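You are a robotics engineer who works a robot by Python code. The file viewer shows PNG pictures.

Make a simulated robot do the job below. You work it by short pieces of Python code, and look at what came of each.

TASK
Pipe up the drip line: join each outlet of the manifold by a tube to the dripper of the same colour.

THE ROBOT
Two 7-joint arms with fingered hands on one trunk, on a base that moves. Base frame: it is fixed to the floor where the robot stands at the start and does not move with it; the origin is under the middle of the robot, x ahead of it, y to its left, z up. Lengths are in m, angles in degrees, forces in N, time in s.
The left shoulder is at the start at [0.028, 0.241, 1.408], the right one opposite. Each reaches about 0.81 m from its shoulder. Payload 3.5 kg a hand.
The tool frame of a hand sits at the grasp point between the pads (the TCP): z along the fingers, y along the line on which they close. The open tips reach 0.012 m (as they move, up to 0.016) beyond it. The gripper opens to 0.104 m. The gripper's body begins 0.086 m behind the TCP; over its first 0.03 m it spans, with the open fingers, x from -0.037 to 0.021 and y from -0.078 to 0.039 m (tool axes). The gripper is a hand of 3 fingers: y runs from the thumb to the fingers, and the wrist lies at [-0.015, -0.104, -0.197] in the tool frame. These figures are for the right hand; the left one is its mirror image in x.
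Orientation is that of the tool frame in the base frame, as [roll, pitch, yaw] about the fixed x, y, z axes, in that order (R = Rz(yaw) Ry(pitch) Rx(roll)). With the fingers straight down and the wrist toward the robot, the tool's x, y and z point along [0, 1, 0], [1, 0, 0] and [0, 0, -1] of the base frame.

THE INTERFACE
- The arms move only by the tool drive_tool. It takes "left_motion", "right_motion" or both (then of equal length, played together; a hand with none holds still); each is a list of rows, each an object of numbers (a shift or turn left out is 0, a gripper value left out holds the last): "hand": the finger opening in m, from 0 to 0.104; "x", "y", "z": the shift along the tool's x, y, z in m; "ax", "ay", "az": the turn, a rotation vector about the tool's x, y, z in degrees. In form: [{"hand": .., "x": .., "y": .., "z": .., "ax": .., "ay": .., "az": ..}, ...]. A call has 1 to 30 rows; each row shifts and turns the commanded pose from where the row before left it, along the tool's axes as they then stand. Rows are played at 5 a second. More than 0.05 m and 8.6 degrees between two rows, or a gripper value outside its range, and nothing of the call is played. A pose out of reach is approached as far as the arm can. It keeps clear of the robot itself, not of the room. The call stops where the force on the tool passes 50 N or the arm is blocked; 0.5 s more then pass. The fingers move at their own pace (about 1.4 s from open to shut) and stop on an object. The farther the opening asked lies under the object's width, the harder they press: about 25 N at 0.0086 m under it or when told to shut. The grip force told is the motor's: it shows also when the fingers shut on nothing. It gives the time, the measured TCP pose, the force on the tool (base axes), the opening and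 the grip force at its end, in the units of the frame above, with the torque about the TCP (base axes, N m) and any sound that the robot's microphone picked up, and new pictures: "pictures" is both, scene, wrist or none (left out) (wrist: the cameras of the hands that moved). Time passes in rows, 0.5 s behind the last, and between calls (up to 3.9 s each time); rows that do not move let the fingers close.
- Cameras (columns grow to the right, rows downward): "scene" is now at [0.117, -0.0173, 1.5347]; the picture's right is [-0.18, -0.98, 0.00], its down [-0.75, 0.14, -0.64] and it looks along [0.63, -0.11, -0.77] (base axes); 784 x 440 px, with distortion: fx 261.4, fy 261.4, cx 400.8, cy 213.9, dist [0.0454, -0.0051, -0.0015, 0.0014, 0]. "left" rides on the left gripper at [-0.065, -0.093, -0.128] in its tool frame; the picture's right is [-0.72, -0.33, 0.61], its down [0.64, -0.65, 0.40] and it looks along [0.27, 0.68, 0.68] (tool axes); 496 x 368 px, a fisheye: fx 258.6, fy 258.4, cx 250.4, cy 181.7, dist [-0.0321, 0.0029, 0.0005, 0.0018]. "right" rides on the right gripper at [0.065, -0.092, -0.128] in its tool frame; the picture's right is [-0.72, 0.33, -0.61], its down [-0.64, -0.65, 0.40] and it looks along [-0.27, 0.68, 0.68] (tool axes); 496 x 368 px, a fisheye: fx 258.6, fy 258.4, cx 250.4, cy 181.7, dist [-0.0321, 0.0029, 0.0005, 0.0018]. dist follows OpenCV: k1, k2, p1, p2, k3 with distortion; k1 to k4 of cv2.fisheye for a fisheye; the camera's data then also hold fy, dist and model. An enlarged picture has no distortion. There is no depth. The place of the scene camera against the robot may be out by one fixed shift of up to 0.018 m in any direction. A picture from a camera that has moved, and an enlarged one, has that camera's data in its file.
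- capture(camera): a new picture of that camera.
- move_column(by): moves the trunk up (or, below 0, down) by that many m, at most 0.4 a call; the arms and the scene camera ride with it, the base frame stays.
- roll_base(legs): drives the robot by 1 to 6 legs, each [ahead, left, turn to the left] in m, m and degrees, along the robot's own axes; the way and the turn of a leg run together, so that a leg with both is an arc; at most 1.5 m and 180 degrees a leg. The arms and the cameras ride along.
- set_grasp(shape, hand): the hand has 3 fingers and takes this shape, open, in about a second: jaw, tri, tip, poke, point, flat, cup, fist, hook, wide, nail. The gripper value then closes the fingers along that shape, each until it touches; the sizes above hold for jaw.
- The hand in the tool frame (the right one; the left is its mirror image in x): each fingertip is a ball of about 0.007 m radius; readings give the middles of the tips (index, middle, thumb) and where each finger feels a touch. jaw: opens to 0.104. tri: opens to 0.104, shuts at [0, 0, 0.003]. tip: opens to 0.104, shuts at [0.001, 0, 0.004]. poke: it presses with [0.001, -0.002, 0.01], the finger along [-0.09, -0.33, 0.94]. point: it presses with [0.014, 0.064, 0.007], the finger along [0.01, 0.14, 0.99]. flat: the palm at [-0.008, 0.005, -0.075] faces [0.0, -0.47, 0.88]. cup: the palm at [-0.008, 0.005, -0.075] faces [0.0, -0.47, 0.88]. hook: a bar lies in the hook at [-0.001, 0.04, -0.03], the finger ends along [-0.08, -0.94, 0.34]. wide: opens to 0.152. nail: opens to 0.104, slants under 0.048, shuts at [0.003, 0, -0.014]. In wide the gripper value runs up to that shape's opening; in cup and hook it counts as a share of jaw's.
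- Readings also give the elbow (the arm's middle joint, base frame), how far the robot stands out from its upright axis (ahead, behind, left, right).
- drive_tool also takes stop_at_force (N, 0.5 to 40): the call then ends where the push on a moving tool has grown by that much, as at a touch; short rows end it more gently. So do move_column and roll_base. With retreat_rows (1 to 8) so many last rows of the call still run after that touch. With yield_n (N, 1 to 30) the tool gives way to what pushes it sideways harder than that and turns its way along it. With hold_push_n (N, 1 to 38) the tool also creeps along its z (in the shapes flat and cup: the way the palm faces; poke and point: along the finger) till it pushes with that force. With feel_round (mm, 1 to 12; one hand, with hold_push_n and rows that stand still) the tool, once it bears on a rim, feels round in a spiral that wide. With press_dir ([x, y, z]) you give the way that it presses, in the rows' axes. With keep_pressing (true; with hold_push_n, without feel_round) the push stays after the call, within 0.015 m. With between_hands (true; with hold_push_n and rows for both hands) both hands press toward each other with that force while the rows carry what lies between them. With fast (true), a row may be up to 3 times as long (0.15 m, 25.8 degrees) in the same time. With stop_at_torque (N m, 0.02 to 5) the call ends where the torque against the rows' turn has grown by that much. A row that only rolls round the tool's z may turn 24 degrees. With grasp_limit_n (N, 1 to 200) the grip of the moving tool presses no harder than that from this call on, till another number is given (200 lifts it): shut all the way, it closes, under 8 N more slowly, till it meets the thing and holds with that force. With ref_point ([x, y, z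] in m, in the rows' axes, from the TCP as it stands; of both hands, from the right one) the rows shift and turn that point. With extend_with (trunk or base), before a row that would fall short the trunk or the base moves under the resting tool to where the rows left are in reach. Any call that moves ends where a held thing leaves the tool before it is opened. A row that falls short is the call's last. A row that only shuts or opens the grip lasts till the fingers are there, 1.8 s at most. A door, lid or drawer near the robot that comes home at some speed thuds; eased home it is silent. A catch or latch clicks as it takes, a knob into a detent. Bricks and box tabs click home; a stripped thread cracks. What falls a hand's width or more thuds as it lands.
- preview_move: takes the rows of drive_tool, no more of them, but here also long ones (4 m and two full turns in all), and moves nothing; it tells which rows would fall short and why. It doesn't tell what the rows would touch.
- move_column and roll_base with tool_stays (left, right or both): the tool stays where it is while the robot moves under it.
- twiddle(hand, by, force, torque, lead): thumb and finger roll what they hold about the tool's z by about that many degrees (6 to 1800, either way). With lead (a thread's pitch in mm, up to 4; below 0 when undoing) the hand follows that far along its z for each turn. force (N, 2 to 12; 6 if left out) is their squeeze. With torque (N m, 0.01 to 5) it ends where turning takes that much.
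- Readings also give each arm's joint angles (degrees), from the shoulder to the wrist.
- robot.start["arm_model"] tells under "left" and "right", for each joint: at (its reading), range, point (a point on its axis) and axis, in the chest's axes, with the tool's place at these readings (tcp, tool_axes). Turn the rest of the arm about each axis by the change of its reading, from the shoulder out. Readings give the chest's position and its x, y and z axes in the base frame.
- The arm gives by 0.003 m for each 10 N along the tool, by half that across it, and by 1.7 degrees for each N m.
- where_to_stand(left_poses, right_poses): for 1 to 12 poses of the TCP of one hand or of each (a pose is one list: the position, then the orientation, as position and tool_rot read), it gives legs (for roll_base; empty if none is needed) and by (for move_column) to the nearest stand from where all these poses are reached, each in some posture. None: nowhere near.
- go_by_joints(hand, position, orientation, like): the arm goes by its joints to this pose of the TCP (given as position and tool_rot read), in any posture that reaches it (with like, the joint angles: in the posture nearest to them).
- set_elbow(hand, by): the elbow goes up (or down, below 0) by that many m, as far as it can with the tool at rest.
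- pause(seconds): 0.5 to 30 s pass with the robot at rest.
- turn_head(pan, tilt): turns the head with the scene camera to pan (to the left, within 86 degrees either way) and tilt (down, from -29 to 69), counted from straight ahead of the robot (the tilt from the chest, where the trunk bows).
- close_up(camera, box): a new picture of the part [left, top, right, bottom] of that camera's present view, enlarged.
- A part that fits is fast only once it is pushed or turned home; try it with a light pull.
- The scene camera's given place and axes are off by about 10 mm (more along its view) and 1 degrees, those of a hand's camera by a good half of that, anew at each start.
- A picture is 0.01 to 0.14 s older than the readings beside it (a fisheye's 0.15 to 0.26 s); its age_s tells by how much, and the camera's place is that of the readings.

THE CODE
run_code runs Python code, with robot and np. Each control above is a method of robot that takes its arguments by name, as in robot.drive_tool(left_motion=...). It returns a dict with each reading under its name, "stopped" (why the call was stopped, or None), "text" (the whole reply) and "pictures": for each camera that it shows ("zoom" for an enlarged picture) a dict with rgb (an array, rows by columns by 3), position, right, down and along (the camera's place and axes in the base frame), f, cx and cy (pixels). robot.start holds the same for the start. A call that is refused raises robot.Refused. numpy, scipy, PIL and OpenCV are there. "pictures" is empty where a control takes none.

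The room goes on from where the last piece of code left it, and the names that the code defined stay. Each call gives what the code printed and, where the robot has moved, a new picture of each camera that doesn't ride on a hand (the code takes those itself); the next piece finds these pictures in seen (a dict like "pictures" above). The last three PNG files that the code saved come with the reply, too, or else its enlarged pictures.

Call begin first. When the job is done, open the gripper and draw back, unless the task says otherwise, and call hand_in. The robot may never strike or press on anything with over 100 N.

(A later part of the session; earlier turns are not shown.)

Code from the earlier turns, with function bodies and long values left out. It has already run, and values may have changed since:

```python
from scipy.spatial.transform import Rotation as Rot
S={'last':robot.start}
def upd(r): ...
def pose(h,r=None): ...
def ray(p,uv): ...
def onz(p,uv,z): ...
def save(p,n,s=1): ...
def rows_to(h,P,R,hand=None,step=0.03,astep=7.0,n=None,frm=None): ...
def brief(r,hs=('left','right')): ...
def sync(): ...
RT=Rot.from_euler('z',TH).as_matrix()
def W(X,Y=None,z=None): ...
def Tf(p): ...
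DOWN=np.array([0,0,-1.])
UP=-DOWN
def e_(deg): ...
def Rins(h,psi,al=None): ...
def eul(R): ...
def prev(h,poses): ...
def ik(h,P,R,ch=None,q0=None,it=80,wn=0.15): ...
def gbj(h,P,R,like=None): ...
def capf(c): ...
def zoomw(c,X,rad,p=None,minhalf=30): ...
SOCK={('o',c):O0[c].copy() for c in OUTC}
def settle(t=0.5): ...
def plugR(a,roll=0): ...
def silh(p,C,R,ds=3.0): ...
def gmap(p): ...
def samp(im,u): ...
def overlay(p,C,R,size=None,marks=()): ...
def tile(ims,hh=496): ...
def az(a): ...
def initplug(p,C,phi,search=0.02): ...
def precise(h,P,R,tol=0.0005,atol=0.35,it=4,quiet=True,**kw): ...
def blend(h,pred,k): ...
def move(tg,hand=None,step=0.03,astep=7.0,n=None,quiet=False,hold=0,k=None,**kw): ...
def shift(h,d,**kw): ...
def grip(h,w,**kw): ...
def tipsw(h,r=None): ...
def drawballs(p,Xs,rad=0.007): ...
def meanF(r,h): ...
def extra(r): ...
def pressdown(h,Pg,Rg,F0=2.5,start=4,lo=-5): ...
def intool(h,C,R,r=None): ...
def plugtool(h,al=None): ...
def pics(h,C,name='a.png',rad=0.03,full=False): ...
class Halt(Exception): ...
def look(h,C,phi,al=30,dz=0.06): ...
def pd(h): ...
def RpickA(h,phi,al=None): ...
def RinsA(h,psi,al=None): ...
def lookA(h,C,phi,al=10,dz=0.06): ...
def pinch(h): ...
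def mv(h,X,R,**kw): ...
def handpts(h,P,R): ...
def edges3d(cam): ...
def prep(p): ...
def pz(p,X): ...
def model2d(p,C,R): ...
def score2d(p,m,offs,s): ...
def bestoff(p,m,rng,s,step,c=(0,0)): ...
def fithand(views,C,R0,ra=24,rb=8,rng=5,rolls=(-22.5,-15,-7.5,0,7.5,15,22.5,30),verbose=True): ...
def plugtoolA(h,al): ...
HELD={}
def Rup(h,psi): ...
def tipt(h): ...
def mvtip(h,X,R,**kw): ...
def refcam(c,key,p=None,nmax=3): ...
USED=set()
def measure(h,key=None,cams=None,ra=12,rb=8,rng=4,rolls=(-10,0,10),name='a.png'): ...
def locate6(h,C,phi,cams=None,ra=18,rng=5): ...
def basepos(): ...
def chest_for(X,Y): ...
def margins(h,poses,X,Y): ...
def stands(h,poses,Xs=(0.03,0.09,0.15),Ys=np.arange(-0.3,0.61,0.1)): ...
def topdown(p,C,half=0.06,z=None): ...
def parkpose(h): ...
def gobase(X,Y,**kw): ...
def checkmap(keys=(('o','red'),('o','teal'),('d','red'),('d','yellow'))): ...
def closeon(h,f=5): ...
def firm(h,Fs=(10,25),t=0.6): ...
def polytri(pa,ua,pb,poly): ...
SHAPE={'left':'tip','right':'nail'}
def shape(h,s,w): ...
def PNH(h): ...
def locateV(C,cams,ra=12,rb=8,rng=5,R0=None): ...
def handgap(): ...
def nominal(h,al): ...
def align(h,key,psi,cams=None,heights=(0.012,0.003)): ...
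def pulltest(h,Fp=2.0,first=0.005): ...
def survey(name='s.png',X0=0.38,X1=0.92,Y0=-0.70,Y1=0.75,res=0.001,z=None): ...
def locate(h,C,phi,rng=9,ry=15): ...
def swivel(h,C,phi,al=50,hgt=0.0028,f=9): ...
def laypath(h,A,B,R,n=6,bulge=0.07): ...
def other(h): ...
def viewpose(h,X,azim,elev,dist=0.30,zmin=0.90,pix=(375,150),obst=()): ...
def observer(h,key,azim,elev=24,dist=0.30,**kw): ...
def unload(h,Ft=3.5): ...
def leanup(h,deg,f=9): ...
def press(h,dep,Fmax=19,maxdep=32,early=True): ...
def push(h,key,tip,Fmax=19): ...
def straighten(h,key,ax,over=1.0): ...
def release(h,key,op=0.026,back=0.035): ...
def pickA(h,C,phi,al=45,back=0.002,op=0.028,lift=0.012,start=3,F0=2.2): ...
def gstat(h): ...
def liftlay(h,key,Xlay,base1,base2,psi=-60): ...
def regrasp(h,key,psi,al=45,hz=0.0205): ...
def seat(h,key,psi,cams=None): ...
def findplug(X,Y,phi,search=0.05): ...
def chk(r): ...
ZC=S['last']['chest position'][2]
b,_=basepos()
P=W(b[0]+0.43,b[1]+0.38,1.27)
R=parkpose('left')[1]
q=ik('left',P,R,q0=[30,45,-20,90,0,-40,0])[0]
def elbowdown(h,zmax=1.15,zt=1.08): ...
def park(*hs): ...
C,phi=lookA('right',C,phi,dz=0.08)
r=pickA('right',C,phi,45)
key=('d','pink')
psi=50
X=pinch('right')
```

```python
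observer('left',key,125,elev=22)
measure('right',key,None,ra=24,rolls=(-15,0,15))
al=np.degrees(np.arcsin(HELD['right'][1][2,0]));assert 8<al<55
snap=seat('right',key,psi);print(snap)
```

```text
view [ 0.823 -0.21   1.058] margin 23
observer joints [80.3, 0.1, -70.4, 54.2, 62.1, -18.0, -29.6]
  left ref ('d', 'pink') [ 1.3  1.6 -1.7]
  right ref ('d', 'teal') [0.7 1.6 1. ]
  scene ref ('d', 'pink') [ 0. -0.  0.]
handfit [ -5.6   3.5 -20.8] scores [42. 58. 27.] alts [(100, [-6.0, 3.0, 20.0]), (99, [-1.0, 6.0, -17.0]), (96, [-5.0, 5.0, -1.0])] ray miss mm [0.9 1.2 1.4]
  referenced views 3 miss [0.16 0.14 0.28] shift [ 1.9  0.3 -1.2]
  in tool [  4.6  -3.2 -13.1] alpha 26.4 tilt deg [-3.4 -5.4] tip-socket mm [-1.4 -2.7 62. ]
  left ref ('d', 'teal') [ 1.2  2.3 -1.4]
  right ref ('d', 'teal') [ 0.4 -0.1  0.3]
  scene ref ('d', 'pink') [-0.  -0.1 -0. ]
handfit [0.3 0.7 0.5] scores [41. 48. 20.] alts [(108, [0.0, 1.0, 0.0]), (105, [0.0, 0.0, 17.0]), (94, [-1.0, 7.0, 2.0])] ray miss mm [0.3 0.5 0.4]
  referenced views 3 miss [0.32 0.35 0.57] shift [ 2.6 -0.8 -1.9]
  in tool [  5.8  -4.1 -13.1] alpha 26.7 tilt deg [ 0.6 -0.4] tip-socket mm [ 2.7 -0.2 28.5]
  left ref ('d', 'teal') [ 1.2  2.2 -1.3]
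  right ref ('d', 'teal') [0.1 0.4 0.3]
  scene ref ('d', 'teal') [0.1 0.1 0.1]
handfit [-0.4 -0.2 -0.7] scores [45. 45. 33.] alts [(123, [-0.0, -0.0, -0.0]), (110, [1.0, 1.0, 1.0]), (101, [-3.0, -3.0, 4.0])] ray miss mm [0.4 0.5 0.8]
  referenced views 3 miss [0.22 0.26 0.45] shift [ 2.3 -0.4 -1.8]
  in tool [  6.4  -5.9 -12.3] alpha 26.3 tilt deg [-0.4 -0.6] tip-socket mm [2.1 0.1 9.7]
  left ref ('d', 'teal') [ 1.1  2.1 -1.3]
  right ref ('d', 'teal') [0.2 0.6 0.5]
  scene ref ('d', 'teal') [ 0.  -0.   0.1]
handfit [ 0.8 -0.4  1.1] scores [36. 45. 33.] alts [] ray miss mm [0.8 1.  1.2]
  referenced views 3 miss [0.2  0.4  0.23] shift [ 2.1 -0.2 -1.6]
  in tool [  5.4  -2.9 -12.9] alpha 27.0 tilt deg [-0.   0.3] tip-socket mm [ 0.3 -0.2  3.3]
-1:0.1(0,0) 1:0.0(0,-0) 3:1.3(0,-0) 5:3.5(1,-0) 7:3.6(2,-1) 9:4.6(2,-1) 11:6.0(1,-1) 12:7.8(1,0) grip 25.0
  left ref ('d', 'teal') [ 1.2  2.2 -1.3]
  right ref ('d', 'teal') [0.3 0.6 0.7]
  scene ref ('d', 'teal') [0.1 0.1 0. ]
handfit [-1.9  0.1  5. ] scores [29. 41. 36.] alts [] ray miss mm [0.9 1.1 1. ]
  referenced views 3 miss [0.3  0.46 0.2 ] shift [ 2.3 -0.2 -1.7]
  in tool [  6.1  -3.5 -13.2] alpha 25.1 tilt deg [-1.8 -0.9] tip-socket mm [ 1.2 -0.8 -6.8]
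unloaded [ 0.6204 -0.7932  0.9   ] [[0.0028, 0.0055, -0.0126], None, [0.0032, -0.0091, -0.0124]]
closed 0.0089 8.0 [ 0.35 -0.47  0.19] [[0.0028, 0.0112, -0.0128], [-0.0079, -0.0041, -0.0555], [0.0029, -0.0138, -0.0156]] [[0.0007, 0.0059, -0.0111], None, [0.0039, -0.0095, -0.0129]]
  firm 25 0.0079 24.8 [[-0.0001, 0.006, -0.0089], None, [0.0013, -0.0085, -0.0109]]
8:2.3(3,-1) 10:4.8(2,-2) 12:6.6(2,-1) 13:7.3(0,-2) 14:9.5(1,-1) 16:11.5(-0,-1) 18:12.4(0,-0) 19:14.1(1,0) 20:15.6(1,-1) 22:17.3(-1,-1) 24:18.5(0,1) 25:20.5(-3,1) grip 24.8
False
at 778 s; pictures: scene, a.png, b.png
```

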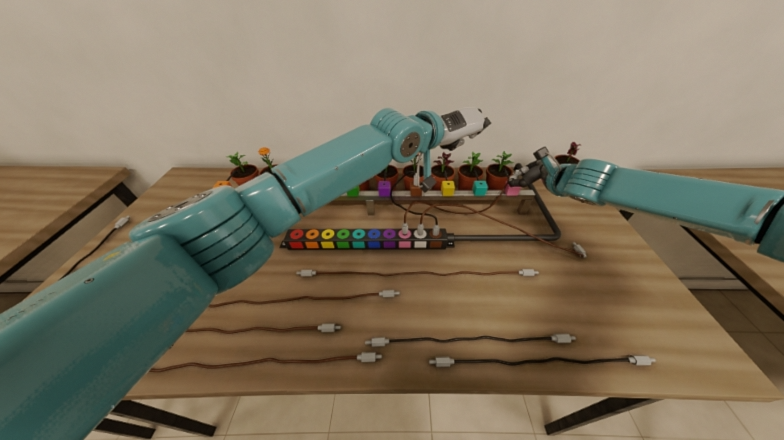

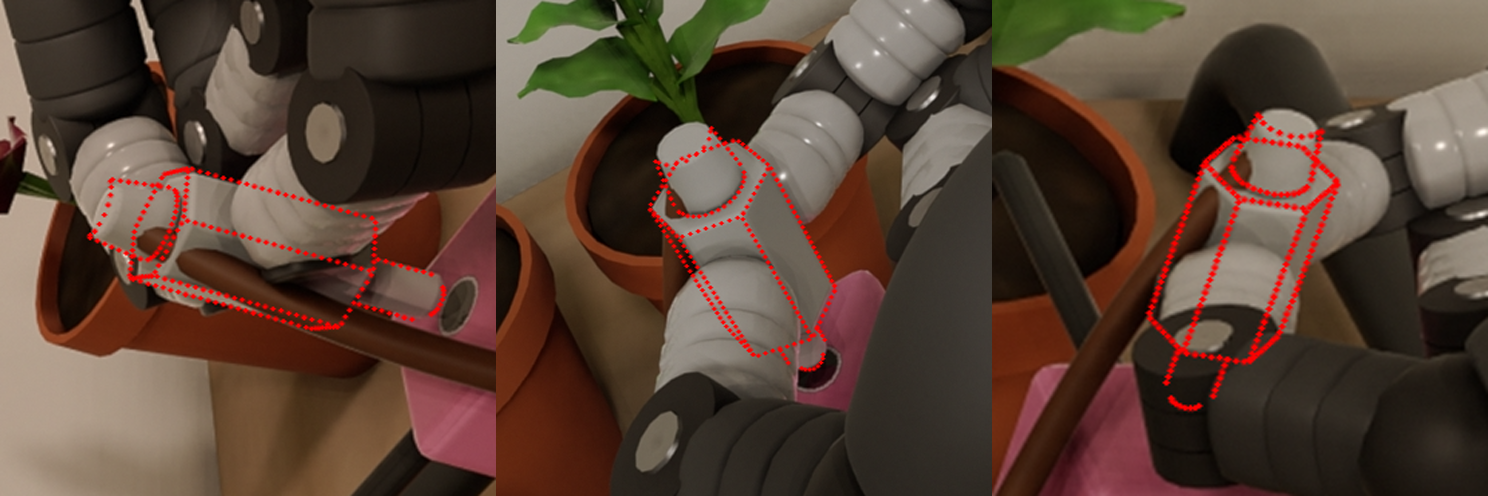

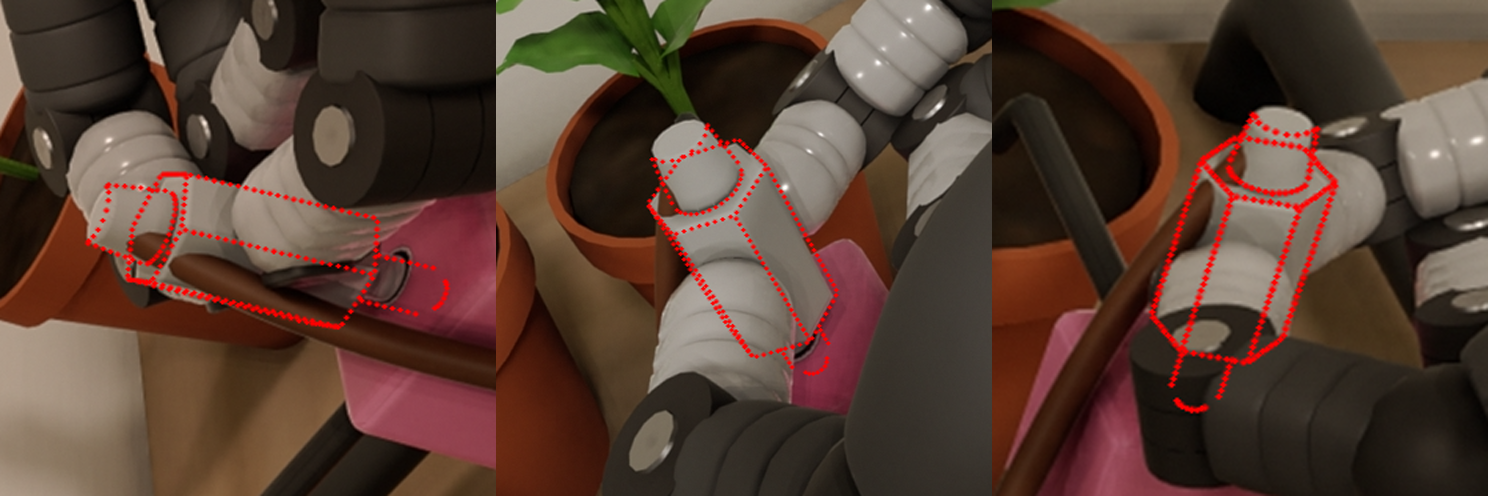

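```python
print(S['last'].get('right_touch'))
tip,ax=measure('right',key,None,ra=6,rb=8,rng=5,rolls=(-20,0,20))
save(tile([v['rgb'] for v in S['vs']]),'a.png');unload('right',3)
```

```text
[[0.0001, 0.005, -0.0112], None, [0.0049, -0.0086, -0.0149]]
  left ref ('d', 'teal') [-0.4  1.  -1.7]
  right ref ('d', 'teal') [0.2 1.1 0.5]
  scene ref ('d', 'teal') [0.1 0.  0.1]
handfit [ -7.5  -0.3 -11.1] scores [29. 41. 20.] alts [(83, [-10.0, -4.0, -13.0]), (73, [-5.0, 0.0, 7.0]), (68, [3.0, -10.0, 23.0])] ray miss mm [1.1 0.8 0.9]
  referenced views 3 miss [0.08 0.07 0.08] shift [ 0.8  0.1 -1.2]
  in tool [  3.4  -1.6 -15.8] alpha 38.6 tilt deg [-6.3 -2.1] tip-socket mm [-0.1 -0.8 -7.7]
unloaded [0.9039 0.7216 2.34  ] [[0.0012, 0.0062, -0.01], None, [0.0052, -0.008, -0.0141]]
at 781 s; pictures: scene, a.png
```

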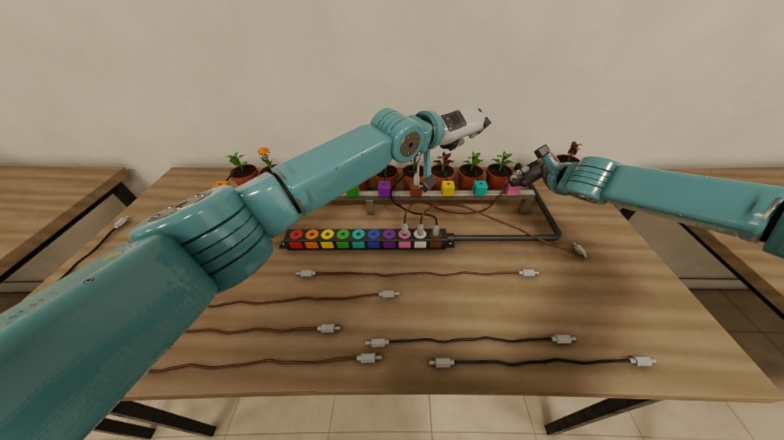

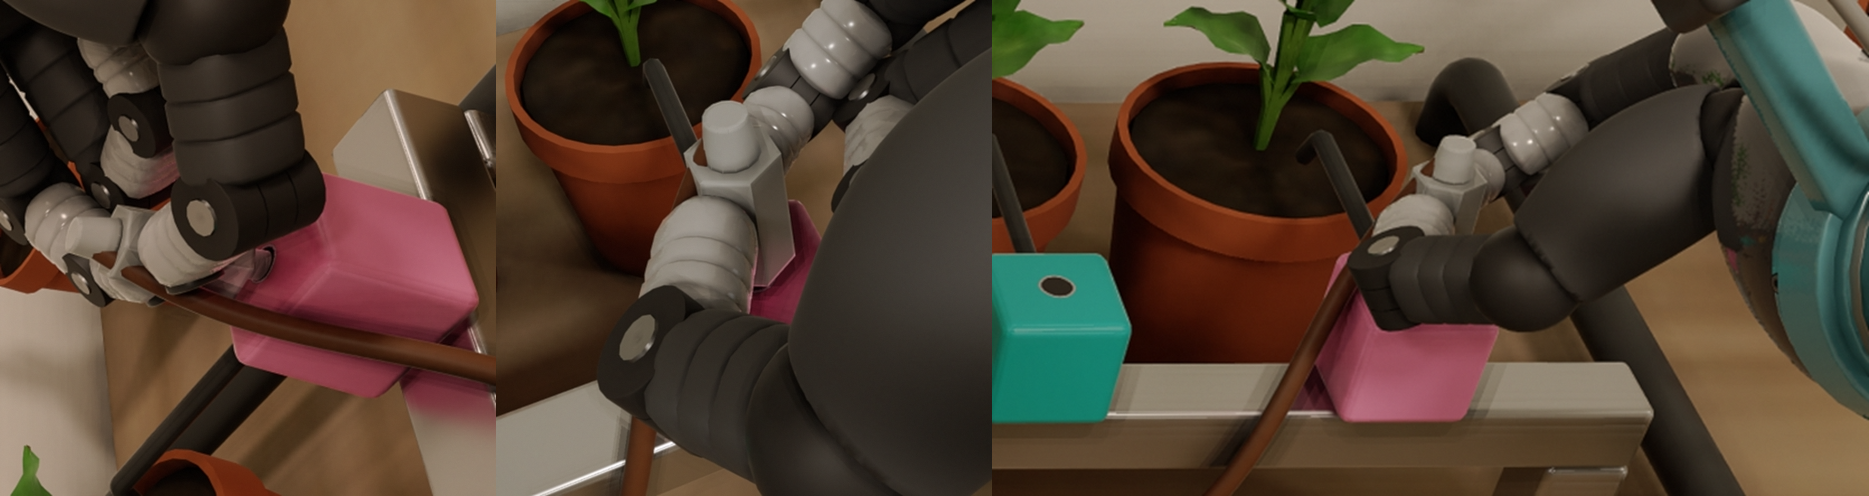

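```python
def tipregrasp(h,key,psi,al=58,cams=None,back=0.055):
    upd(robot.drive_tool(**{h+'_motion':[{'hand':0.026}]},grasp_limit_n=8))
    zt=S['cmd'][h][1][:,2];chk(shift(h,(-zt+UP*0.3)*0.03,step=0.01,quiet=True,stop_at_force=3))
    Rl=RinsA(h,psi,al);X=SOCK[key]+[0,0,0.02]
    mv(h,X-e_(psi)*back*0.8+UP*back*0.8,Rl,step=0.02);shape(h,'tip',0.028)
    mv(h,X-e_(psi)*0.03+UP*0.015,Rl,step=0.015,hold=2)
    vs=[];sh=[]
    for c in cams or [h,'scene',other(h)]:
        p=capf(c);z=zoomw(c,X,0.036,p,minhalf=22)
        if z is not None: vs.append(z);sh.append(refcam(c,key,p)[0])
    Cp,Rp=fithand(vs,SOCK[key]+[0,0,0.0175],plugR(DOWN),ra=6,rb=8,rng=4,rolls=(-20,0,20));save(tile(S['ovs'],360),'b.png')
    print('standing plug rel',((Cp-SOCK[key])@RT*1000).round(1),'tilt',np.degrees((Rp[:,0]@RT)[:2]).round(1),'vertex az',round(az(Rp[:,1])%60))
    hz=np.clip(Cp[2]-SOCK[key][2],0.015,0.020)+0.0035
    X=SOCK[key]+np.r_[-0.5*hz*Rp[:2,0],hz]
    mv(h,X-e_(psi)*0.012+UP*0.004,Rl,step=0.008,stop_at_force=3);mv(h,X,Rl,step=0.005,hold=1,k=0.1)
    closeon(h,6);r=firm(h,(25,),t=0.4)
    if r[h+'_gripper_width']<0.004: raise Halt('regrasp missed')
    HELD[h]=(PNH(h)+plugtoolA(h,al)[:,0]*0.003,plugtoolA(h,al)@Rot.from_euler('x',30,degrees=True).as_matrix())
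tipregrasp('right',key,psi)
snap=press('right',6,early=False,Fmax=20);print(snap,S['last'].get('right_touch'))
tip,ax=measure('right',key,None,ra=6,rb=8,rng=5,rolls=(-20,0,20))
```

```text
handfit [  1.5  -0.2 -29.3] scores [60. 64. 67.] alts [(190, [2.0, 0.0, 30.0]), (189, [3.0, 1.0, 29.0]), (176, [3.0, -0.0, -31.0])] ray miss mm [1.4 0.7 1.3]
standing plug rel [ 0.  -0.3 17.8] tilt [-1.5 -0.2] vertex az 59
closed 0.0065 6.3 [0.23 0.13 0.43] [[0.0009, 0.0085, 0.0051], [-0.0089, -0.0043, -0.0521], [-0.0002, -0.0153, 0.0032]] [[-0.0005, 0.0038, 0.0041], None, [0.0005, -0.0091, 0.0036]]
  firm 25 0.0037 24.5 [[-0.0004, 0.0048, 0.0044], None, [0.0008, -0.009, 0.0029]]
Traceback (most recent call last):
  File "code83", line 20, in <module>
    tipregrasp('right',key,psi)
    ~~~~~~~~~~^^^^^^^^^^^^^^^^^
  File "code83", line 18, in tipregrasp
    if r[h+'_gripper_width']<0.004: raise Halt('regrasp missed')
                                    ^^^^^^^^^^^^^^^^^^^^^^^^^^^^
Halt: regrasp missed
at 793 s; pictures: scene, b.png
```

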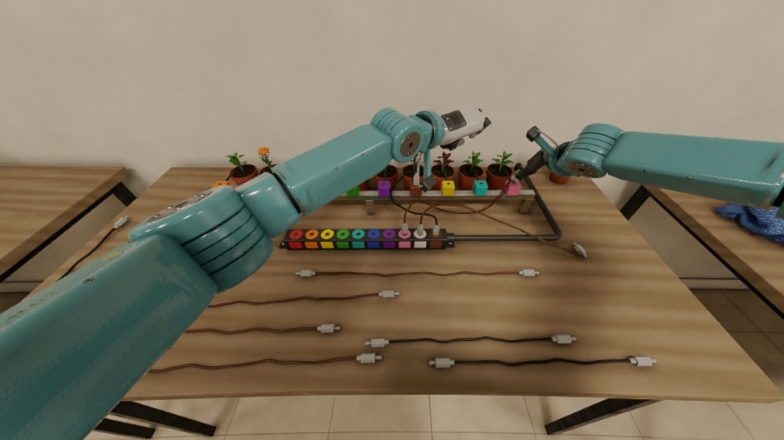

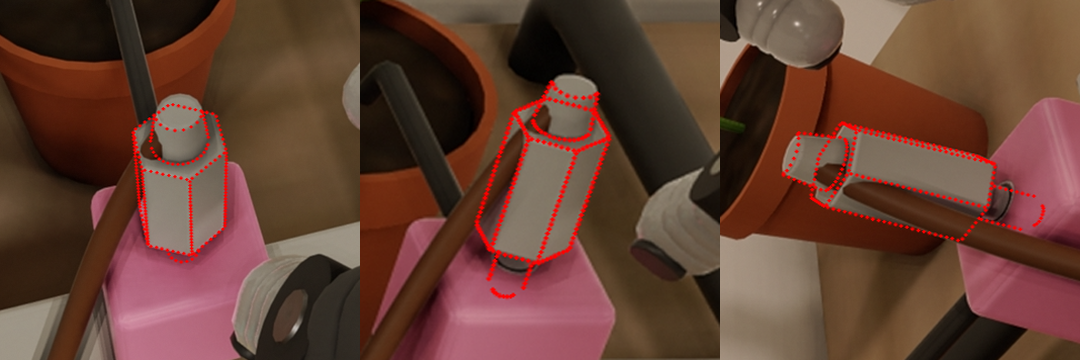

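```python
def holding(h):
    tc=S['last'].get(h+'_touch') or [None]*3
    return tc[0] is not None and tc[2] is not None and tc[0][1]-tc[2][1]>0.0105
import inspect
def tipregrasp(h,key,psi,al=58,cams=None,back=0.055):
    upd(robot.drive_tool(**{h+'_motion':[{'hand':0.026}]},grasp_limit_n=8))
    zt=S['cmd'][h][1][:,2];chk(shift(h,(-zt+UP*0.3)*0.03,step=0.01,quiet=True,stop_at_force=3))
    Rl=RinsA(h,psi,al);X=SOCK[key]+[0,0,0.02]
    mv(h,X-e_(psi)*back*0.8+UP*back*0.8,Rl,step=0.02);shape(h,'tip',0.028)
    mv(h,X-e_(psi)*0.03+UP*0.015,Rl,step=0.015,hold=2)
    vs=[v for v in (zoomw(c,X,0.036,minhalf=22) for c in cams or [h,'scene',other(h)]) if v is not None]
    Cp,Rp=fithand(vs,SOCK[key]+[0,0,0.0175],plugR(DOWN),ra=6,rb=8,rng=4,rolls=(-20,0,20),verbose=False);save(tile(S['ovs'],300),'b.png')
    print('standing plug rel',((Cp-SOCK[key])@RT*1000).round(1),'tilt',np.degrees((Rp[:,0]@RT)[:2]).round(1))
    if np.linalg.norm((Cp-SOCK[key])[:2])>0.005 or Cp[2]-SOCK[key][2]>0.0225: raise Halt('plug not standing as expected')
    hz=np.clip(Cp[2]-SOCK[key][2],0.015,0.020)+0.0035
    X=SOCK[key]+np.r_[-0.5*hz*Rp[:2,0],hz]
    mv(h,X-e_(psi)*0.012+UP*0.004,Rl,step=0.008,stop_at_force=3);mv(h,X,Rl,step=0.005,hold=1,k=0.1)
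    closeon(h,6);r=firm(h,(25,),t=0.4)
    if not holding(h): raise Halt('regrasp missed')
    nominal(h,al);HELD[h]=(HELD[h][0]+HELD[h][1][:,0]*0.003,HELD[h][1])
nominal('right',58);HELD['right']=(HELD['right'][0]+HELD['right'][1][:,0]*0.003,HELD['right'][1])
snap=press('right',6,early=False,Fmax=20);print(snap,S['last'].get('right_touch'))
tip,ax=measure('right',key,None,ra=6,rb=8,rng=5,rolls=(-20,0,20));save(tile(S['ovs'],300),'a.png')
```

```text
8:3.4(1,-0) 10:5.4(0,-0) 12:7.0(1,-0) 13:9.5(1,-1) 14:10.7(-0,-1) 16:12.2(-2,-1) 18:10.0(0,-1) SNAP grip 24.6
True [[0.0006, 0.005, 0.0036], None, [0.0024, -0.0092, 0.0025]]
  left ref ('d', 'teal') [ 0.3  2.3 -2.4]
  right ref ('d', 'teal') [1.7 1.  1.2]
  scene ref ('d', 'teal') [0.1 0.1 0. ]
handfit [ -0.4   9.2 -19. ] scores [21. 19. 17.] alts [(56, [5.0, -11.0, 3.0]), (55, [13.0, -4.0, -10.0]), (55, [8.0, -6.0, 25.0])] ray miss mm [2.7 3.1 1. ]
  referenced views 3 miss [2.05 2.27 2.04] shift [ 3.3 -1.4 -3.4]
  in tool [ 0.7 -0.7  2.8] alpha 52.4 tilt deg [ 3.2 -8.5] tip-socket mm [  5.5  -5.9 -10.1]
at 799 s; pictures: scene, a.png
```

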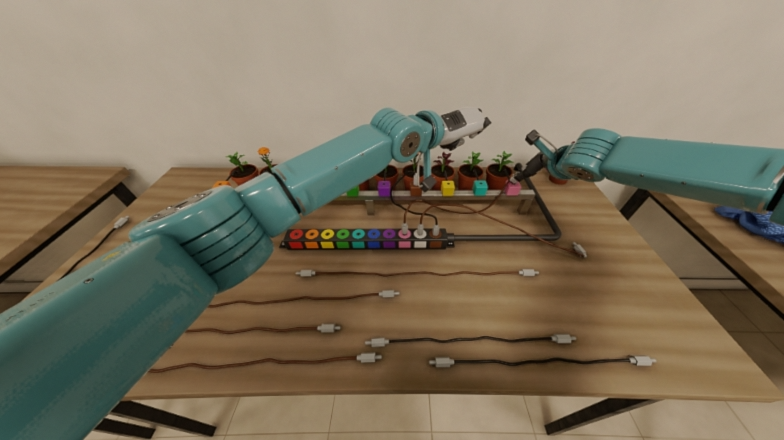

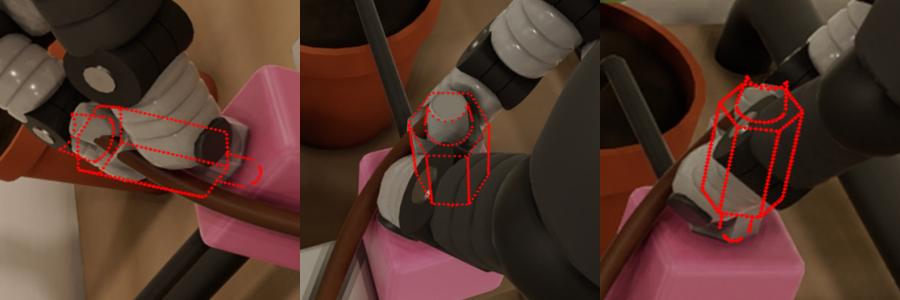

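```python
def verify(keys,cams=('scene',),name='v.png'):
    ims=[]
    for k in keys:
        vs=[v for v in (zoomw(c,SOCK[k]+[0,0,0.014],0.034,minhalf=14) for c in cams) if v is not None]
        z=prep(vs[0]);best=max(((score2d(z,model2d(z,SOCK[k]+[0,0,hz],plugR(DOWN,np.radians(ro)))[:5],np.array([[a,b] for a in (-3,0,3) for b in (-3,0,3)],float),2.0).max(),hz,ro) for hz in np.arange(0.011,0.0201,0.001) for ro in range(0,60,10)))
        u=pz(z,SOCK[k]+[0,0,0.012]).astype(int);hh=int(30*z['f']/((SOCK[k]-z['position'])@z['along'])/1000);im=z['rgb'][max(0,u[1]-hh):u[1]+hh,max(0,u[0]-hh):u[0]+hh];ims.append(im)
        print(k,'centre height %.0f'%(best[1]*1000),end='; ')
    print();save(tile(ims,240),name)
release('right',key)
chk(shift('left',[0,0,0.05],quiet=True));park('left','right');print(S['last']['left_joint angles'],S['last']['right_joint angles'])
verify(sorted(USED))
gobase(0.05,-0.30)
C,phi=findplug(0.485,-0.015,90);Rg=RpickA('left',phi,45);print(margins('left',[(C-Rg@PNH('left'),Rg)],*basepos()[0]))
stands('left',[(C-Rg@PNH('left'),Rg)],Xs=(0.0,0.05),Ys=np.arange(-0.5,-0.1,0.1))
survey()
```

```text
pull [4.9, 2.8, -0.2, 0.0, 0.0, -2.0] True
elbow right 1.19 -> 1.1292 [168.9, 108.4, -142.5, 126.8, 73.6, -73.2, 54.7]
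[-1.7, 67.3, 30.6, 129.1, 70.4, -78.4, 55.8] [168.9, 108.4, -142.5, 126.8, 73.6, -73.2, 54.7]
('d', 'brown') centre height 12; ('d', 'pink') centre height 13; ('o', 'brown') centre height 12; ('o', 'pink') centre height 19; ('o', 'white') centre height 14; 
base (array([ 0.0499, -0.299 ]), 0.0) None []
plug [ 0.4846 -0.0173] az 92.4 quality 0.58
[np.float64(13.726428622193643)]
X 0.0 -0.5:43 -0.4:29 -0.3:19 -0.2:14
X 0.05 -0.5:35 -0.4:26 -0.3:13 -0.2:7
at 823 s; pictures: scene, v.png, s.png
```

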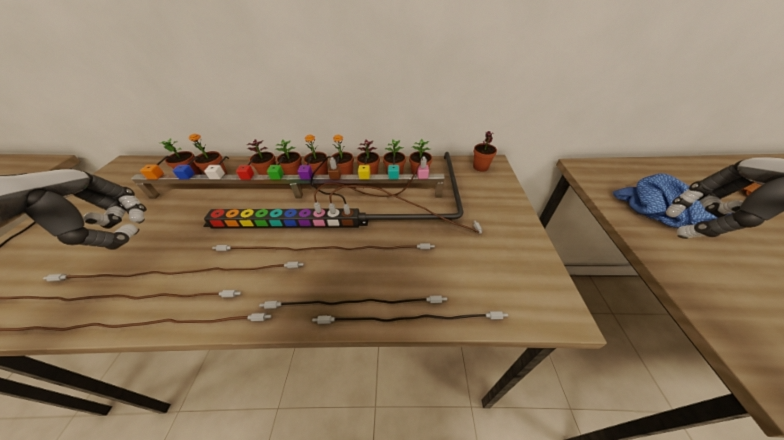

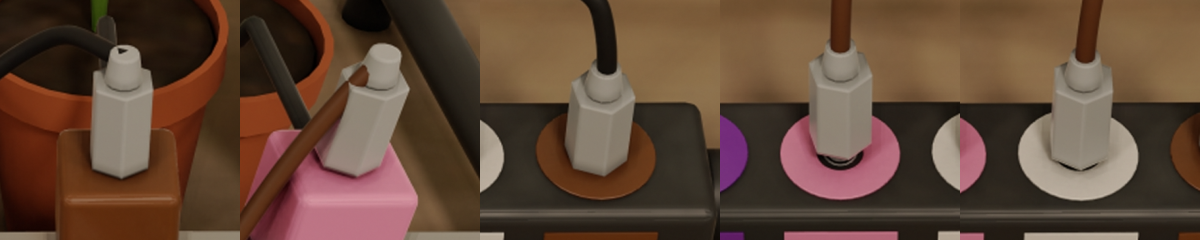

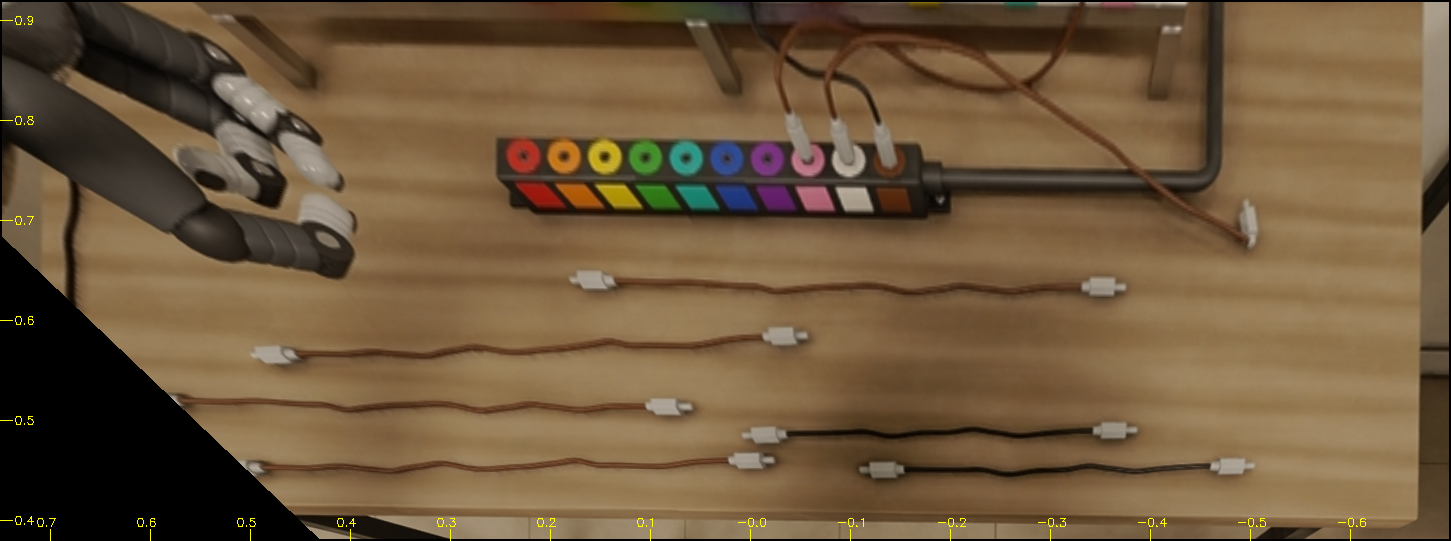

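```python
def regrip(h,key,psi,al=60,hc=None,cams=None):
    """take a standing plug with the plain pinch"""
    Rl=RinsA(h,psi,al);X=SOCK[key]+[0,0,0.02]
    mv(h,X-e_(psi)*0.07+UP*0.09,Rl);shape(h,'tip',0.026)
    mv(h,X-e_(psi)*0.03+UP*0.018,Rl,step=0.015,hold=2,stop_at_force=4)
    vs=[v for v in (zoomw(c,X,0.036,minhalf=22) for c in cams or [h,'scene']) if v is not None]
    Cp,Rp=fithand(vs,SOCK[key]+[0,0,hc or 0.015],plugR(DOWN),ra=6,rb=8,rng=4,rolls=(-20,0,20),verbose=False);save(tile(S['ovs'],300),'b.png')
    print('standing plug rel',((Cp-SOCK[key])@RT*1000).round(1),'tilt',np.degrees((Rp[:,0]@RT)[:2]).round(1))
    X=SOCK[key]+[0,0,(hc or np.clip(Cp[2]-SOCK[key][2],0.012,0.020))+0.0035]
    mv(h,X-e_(psi)*0.012+UP*0.004,Rl,step=0.008,stop_at_force=3);mv(h,X,Rl,step=0.005,hold=1,k=0.1)
    closeon(h,6);r=firm(h,(25,),t=0.4)
    if not holding(h): raise Halt('regrasp missed')
    nominal(h,al)
key=('o','pink');psi=-60
gobase(0.11,-0.22);elbowdown('left')
observer('right',key,-120,elev=18,dist=0.28,zmin=0.89)
regrip('left',key,psi,hc=0.019,cams=['left','right','scene'])
def shot(): return zoomw('right',SOCK[key]+[0,0,0.012],0.02,minhalf=12)['rgb']
ims=[shot()]
snap=press('left',6,early=False,Fmax=20);ims.append(shot())
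for i in range(3):
    r=shift('left',[0,0,-0.002],hold=3,quiet=True,k=0);print(meanF(r,'left')[2],extra(r))
ims.append(shot());unload('left',1.0);ims.append(shot())
save(tile(ims,360),'a.png')
```

```text
base (array([ 0.1098, -0.2254]), 0.09999999999999964) None []
view [ 0.722 -0.204  0.977] margin 53
observer joints [74.6, 30.6, -88.2, 87.8, -45.6, -3.5, 77.5]
standing plug rel [ 0.5  0.3 17.7] tilt [-1.  1.]
closed 0.0115 4.1 [-0.14  0.12 -0.04] [[-0.0013, 0.0122, 0.004], [0.0097, -0.0032, -0.0546], [-0.0002, -0.014, 0.0024]] [[-0.0023, 0.0065, 0.0039], None, [0.0008, -0.0076, 0.0029]]
  firm 25 0.0097 20.2 [[-0.0004, 0.0071, 0.0043], None, [0.0012, -0.007, 0.0025]]
8:2.4(-2,-0) 10:6.2(-2,-0) 12:7.8(-2,-0) 13:8.7(-2,0) 14:9.9(-1,0) 16:10.4(-2,-0) 18:11.7(-2,1) 19:9.8(-2,0) 20:11.0(-1,1) 22:12.5(-2,0) 24:14.0(-2,1) 25:15.8(-2,0) 26:18.6(-3,1) 28:20.0(-2,-0) 30:21.4(-1,1) grip 25.0
t=856.5 stopped=None
 left p=[0.7424, -0.369, 0.8765] rot=[178.8, 31.0, 113.6] F=[-3.4, 2.5, 23.2] T=[-0.05, -0.06, -0.06] w=0.0093 g=25.2 err [ 2.3  0.  16.4] ['left_touch: [[-0.0012, 0.0068, 0.0035], -, [-0.0013, -0.0076, 0.0019]]']
24.23 ['left_touch: [[-0.0012, 0.0068, 0.0035], -, [-0.0013, -0.0076, 0.0019]]']
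25.15 ['left_touch: [[-0.002, 0.0066, 0.0038], -, [-0.0028, -0.0072, 0.0016]]']
25.72 ['left_touch: [[-0.0011, 0.0065, 0.003], -, [-0.0028, -0.0076, 0.002]]']
unloaded [ 2.9184  0.467  -0.08  ] [[-0.001, 0.0068, 0.0037], None, [-0.0015, -0.0072, 0.0019]]
at 863 s; pictures: scene, b.png, a.png
```

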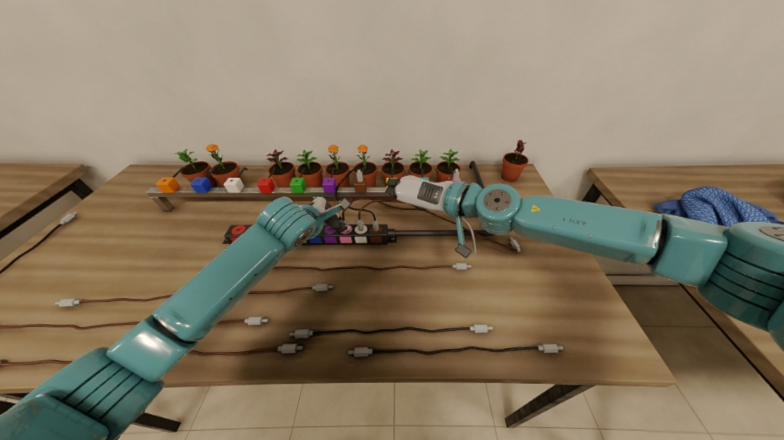

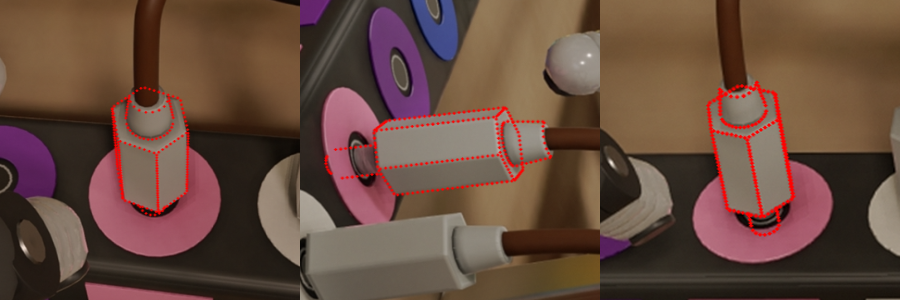

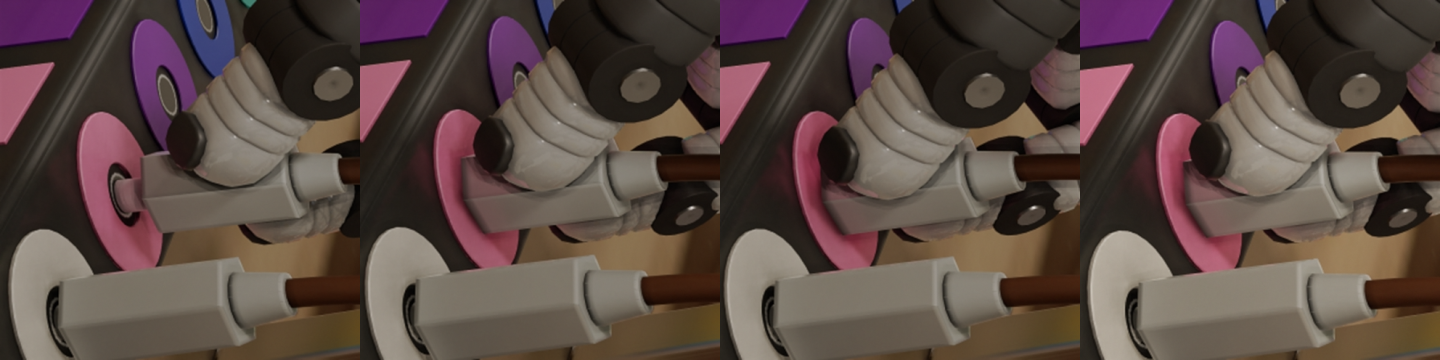

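```python
def letgo(h,key,op=0.026,back=0.035):
    unload(h,3.5)
    USED.add(key);upd(robot.drive_tool(**{h+'_motion':[{'hand':op}]},grasp_limit_n=5))
    zt=S['cmd'][h][1][:,2];d=-zt+UP*0.25
    if SHAPE[h]=='tip': d=-zt*np.array([1.6,1.6,0.7])
    chk(shift(h,d*back,step=0.009,quiet=True,stop_at_force=3));chk(shift(h,-zt*0.05+UP*0.06,step=0.02,quiet=True,stop_at_force=3))
def home(h,Fh=15):
    for i in range(8):
        if meanF(S['last'],h)[2]>Fh: break
        P,R=S['cmd'][h];Pn=P+[0,0,-0.002];upd(robot.drive_tool(**{h+'_motion':rows_to(h,Pn,R,n=1)+[{'x':0.0}]*2}));S['cmd'][h]=(Pn,R)
    print('home at',meanF(S['last'],h)[2])
def height(key,cams):
    vs=[v for v in (zoomw(c,SOCK[key]+[0,0,0.014],0.034,minhalf=16) for c in cams) if v is not None]
    Cp,Rp=fithand(vs,SOCK[key]+[0,0,0.013],plugR(DOWN),ra=0,rb=0,rng=4,rolls=(-20,0,20),verbose=False)
    out=[]
    for z,u,c in zip(vs,S['uv'],cams):
        d,k=refcam(c,key,nmax=4);o=z['position']+(0 if d is None else d);v=ray(z,u)[0]
        t=np.linalg.lstsq(np.c_[UP,-v],o-SOCK[key],rcond=None)[0];out.append((c,float(round(t[0]*1000,1)),d is not None))
    print(key,'centre height',out);return out
letgo('left',key);height(key,['right','scene']);settle(8);height(key,['right','scene'])
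height(('o','white'),['right','scene']);height(('o','brown'),['right','scene'])
```

```text
unloaded [ 2.9184  0.467  -0.08  ] [[-0.001, 0.0068, 0.0037], None, [-0.0015, -0.0072, 0.0019]]
t=866.1 stopped=None
 left p=[0.7285, -0.3444, 0.8966] rot=[179.8, 29.9, 114.3] F=[0.4, 0.6, 0.0] T=[0.0, 0.0, -0.02] w=0.0281 g=0.0 err [ -1.3  -1.4 -16.9] []
('o', 'pink') centre height [('right', 11.6, True), ('scene', 12.6, True)]
('o', 'pink') centre height [('right', 11.4, True), ('scene', 12.8, True)]
('o', 'white') centre height [('right', 14.4, True), ('scene', 15.1, True)]
('o', 'brown') centre height [('right', 11.9, True), ('scene', 12.4, True)]
at 879 s; pictures: scene, 1674_zoom.png, 1676_zoom.png, 1678_zoom.png
```

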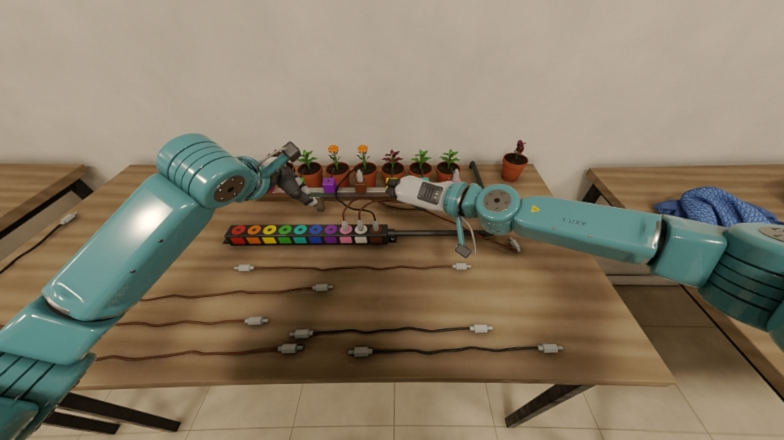

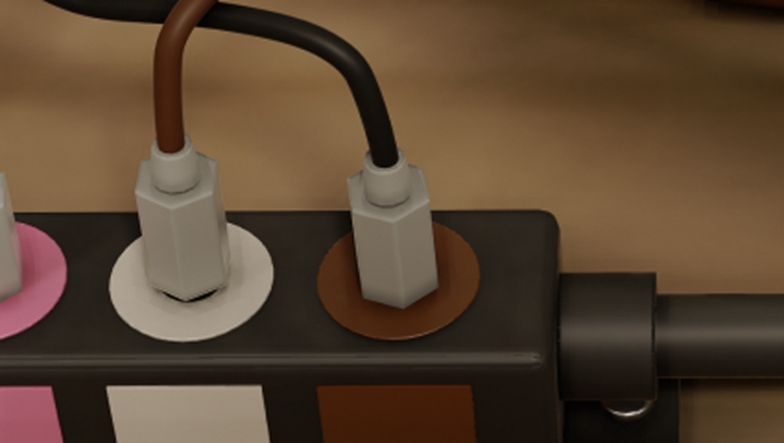

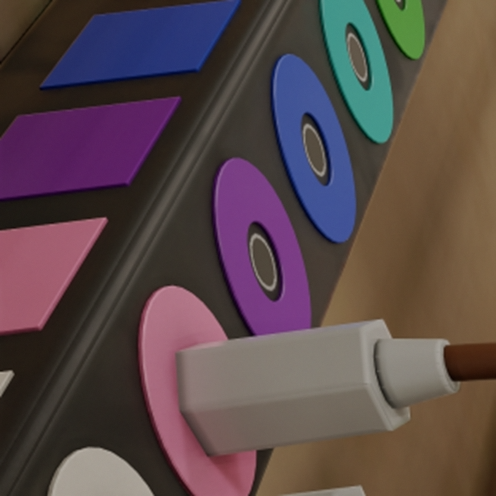

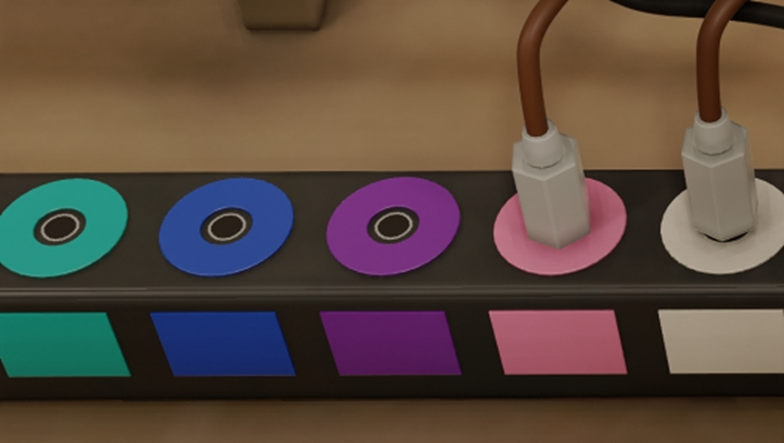

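```python
def repress(h,key,psi=0,al=50,hc=0.014,op=0.020,Fh=15):
    Rl=Rins(h,psi,al);X=SOCK[key]+[0,0,hc+0.0035]
    mv(h,X-e_(psi)*0.10+UP*0.09,Rl);shape(h,'tip',op)
    mv(h,X-e_(psi)*0.04+UP*0.012,Rl,step=0.015,hold=2,stop_at_force=4)
    z=zoomw(h,X,0.034);Cp,Rp=fithand([z],SOCK[key]+[0,0,hc],plugR(DOWN),ra=0,rb=0,rng=4,rolls=(-20,0,20),verbose=False)
    d=onz(z,S['uv'][0],SOCK[key][2]+hc)-SOCK[key];d[2]=0;v=SOCK[key]-z['position'];v[2]=0;v/=np.linalg.norm(v);d=d-v*(v@d);print('lateral offset',(d@RT*1000).round(1))
    X=X+np.clip(d,-0.002,0.002)*0.7
    mv(h,X-e_(psi)*0.014+UP*0.003,Rl,step=0.008,stop_at_force=3);mv(h,X,Rl,step=0.004,hold=1,k=0.1,stop_at_force=3)
    save(tile([S['ovs'][0],zoomw(h,X,0.045)['rgb']],300),'b.png')
    closeon(h,6);r=firm(h,(25,),t=0.4)
    if not holding(h): raise Halt('regrasp missed')
    sn=press(h,6,early=False,Fmax=Fh);home(h,Fh);unload(h,3.5)
    upd(robot.drive_tool(**{h+'_motion':[{'hand':op}]},grasp_limit_n=5));USED.add(key)
    chk(shift(h,-e_(psi)*0.04+UP*0.012,step=0.008,quiet=True,stop_at_force=3));chk(shift(h,-e_(psi)*0.05+UP*0.08,step=0.02,quiet=True,stop_at_force=3))
    return sn
key=('o','white')
chk(shift('right',[0,0,0.06],quiet=True));park('right')
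print(prev('left',[(W(0.62,-0.11,0.97),Rins('left',0,50)),(W(0.725,-0.11,0.88),Rins('left',0,50))]).split('\n')[0])
repress('left',key,hc=0.0145);print(S['last']['left_joint angles'])
park('left');verify([k for k in sorted(USED)])
```

```text
elbow right 1.19 -> 1.1315 [167.1, 107.7, -141.9, 127.2, 73.4, -71.5, 55.4]
every row is in reach
lateral offset [-0.7 -1.3  0. ]
closed 0.0099 5.4 [-0.39  1.2   0.01] [[-0.0007, 0.0111, 0.004], [0.0094, -0.0042, -0.054], [0.0002, -0.0127, 0.0033]] [[-0.0006, 0.0062, 0.0039], None, [0.0001, -0.0079, 0.003]]
  firm 25 0.0074 25.1 [[-0.0016, 0.007, 0.0042], None, [0.001, -0.0072, 0.0022]]
8:2.7(-1,1) 10:4.9(-0,1) 12:5.6(-1,1) 13:7.3(-1,1) 14:9.8(-1,2) 16:9.7(-0,2) 18:10.3(-1,2) 19:13.3(-2,2) 20:14.8(-0,2) 22:15.8(-1,1) grip 24.8
home at 15.85
unloaded [ 2.3025 -0.5278  2.83  ] [[-0.0008, 0.0071, 0.0042], None, [-0.0003, -0.0066, 0.0033]]
[67.9, 49.4, -70.6, 116.5, 56.9, -44.8, -35.1]
elbow left 1.26 -> 1.1329 [167.0, 107.0, -142.3, 128.8, 72.5, -71.7, 58.1]
('d', 'brown') centre height 11; ('d', 'pink') centre height 13; ('o', 'brown') centre height 11; ('o', 'pink') centre height 12; ('o', 'white') centre height 12;
at 926 s; pictures: scene, b.png, v.png
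```

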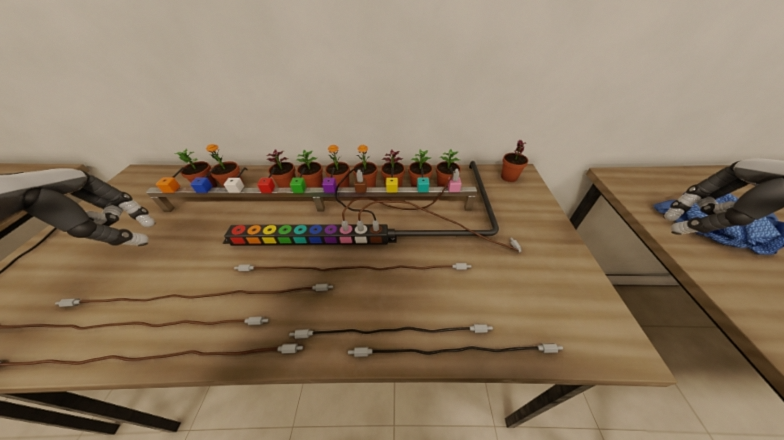

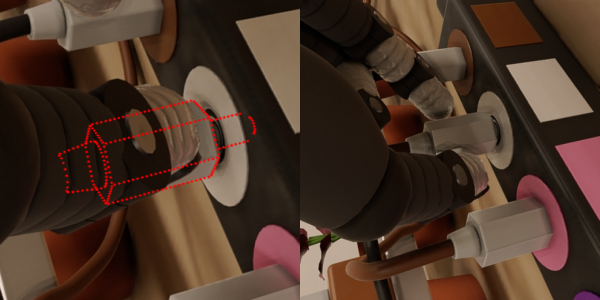

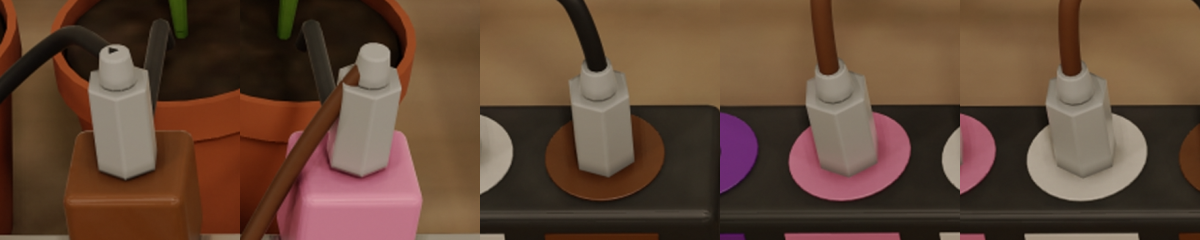

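```python
def natural(h):
    q=S['last'][h+'_joint angles']
    if abs(q[2])>95 or q[1]>92:
        P,R=S['cmd'][h];assert P[2]>1.05
        qn=ik(h,P,R,q0=[0,65,30,125,70,-78,55])[0];r=upd(robot.go_by_joints(hand=h,position=[float(x) for x in P],orientation=[float(x) for x in eul(R)],like=[float(x) for x in qn]));S['cmd'][h]=pose(h);print('reposed',h,r[h+'_joint angles'],r['stopped'])
def park(*hs):
    chk(move({h:parkpose(h) for h in hs},quiet=True))
    for h in hs: natural(h)
natural('left');natural('right')
r=upd(robot.turn_head(pan=-80,tilt=45));save(r['pictures']['scene'],'a.png');upd(robot.turn_head(pan=0,tilt=45))
C,phi=findplug(0.449,-0.132,90);Rg=RpickA('left',phi,45)
stands('left',[(C-Rg@PNH('left'),Rg)],Xs=(-0.06,-0.01),Ys=np.arange(-0.6,-0.25,0.05))
```

```text
reposed left [-7.3, 70.1, 34.2, 128.9, 71.4, -74.8, 56.5] None
reposed right [-8.1, 70.2, 34.9, 127.1, 72.6, -74.0, 54.3] None
plug [ 0.4502 -0.1336] az 90.7 quality 0.62
X -0.06 -0.6:39 -0.5:33 -0.5:27 -0.4:23 -0.4:19 -0.3:17 -0.3:15
X -0.01 -0.6:35 -0.5:29 -0.5:23 -0.4:19 -0.4:13 -0.3:10 -0.3:10
at 941 s; pictures: scene, a.png
```

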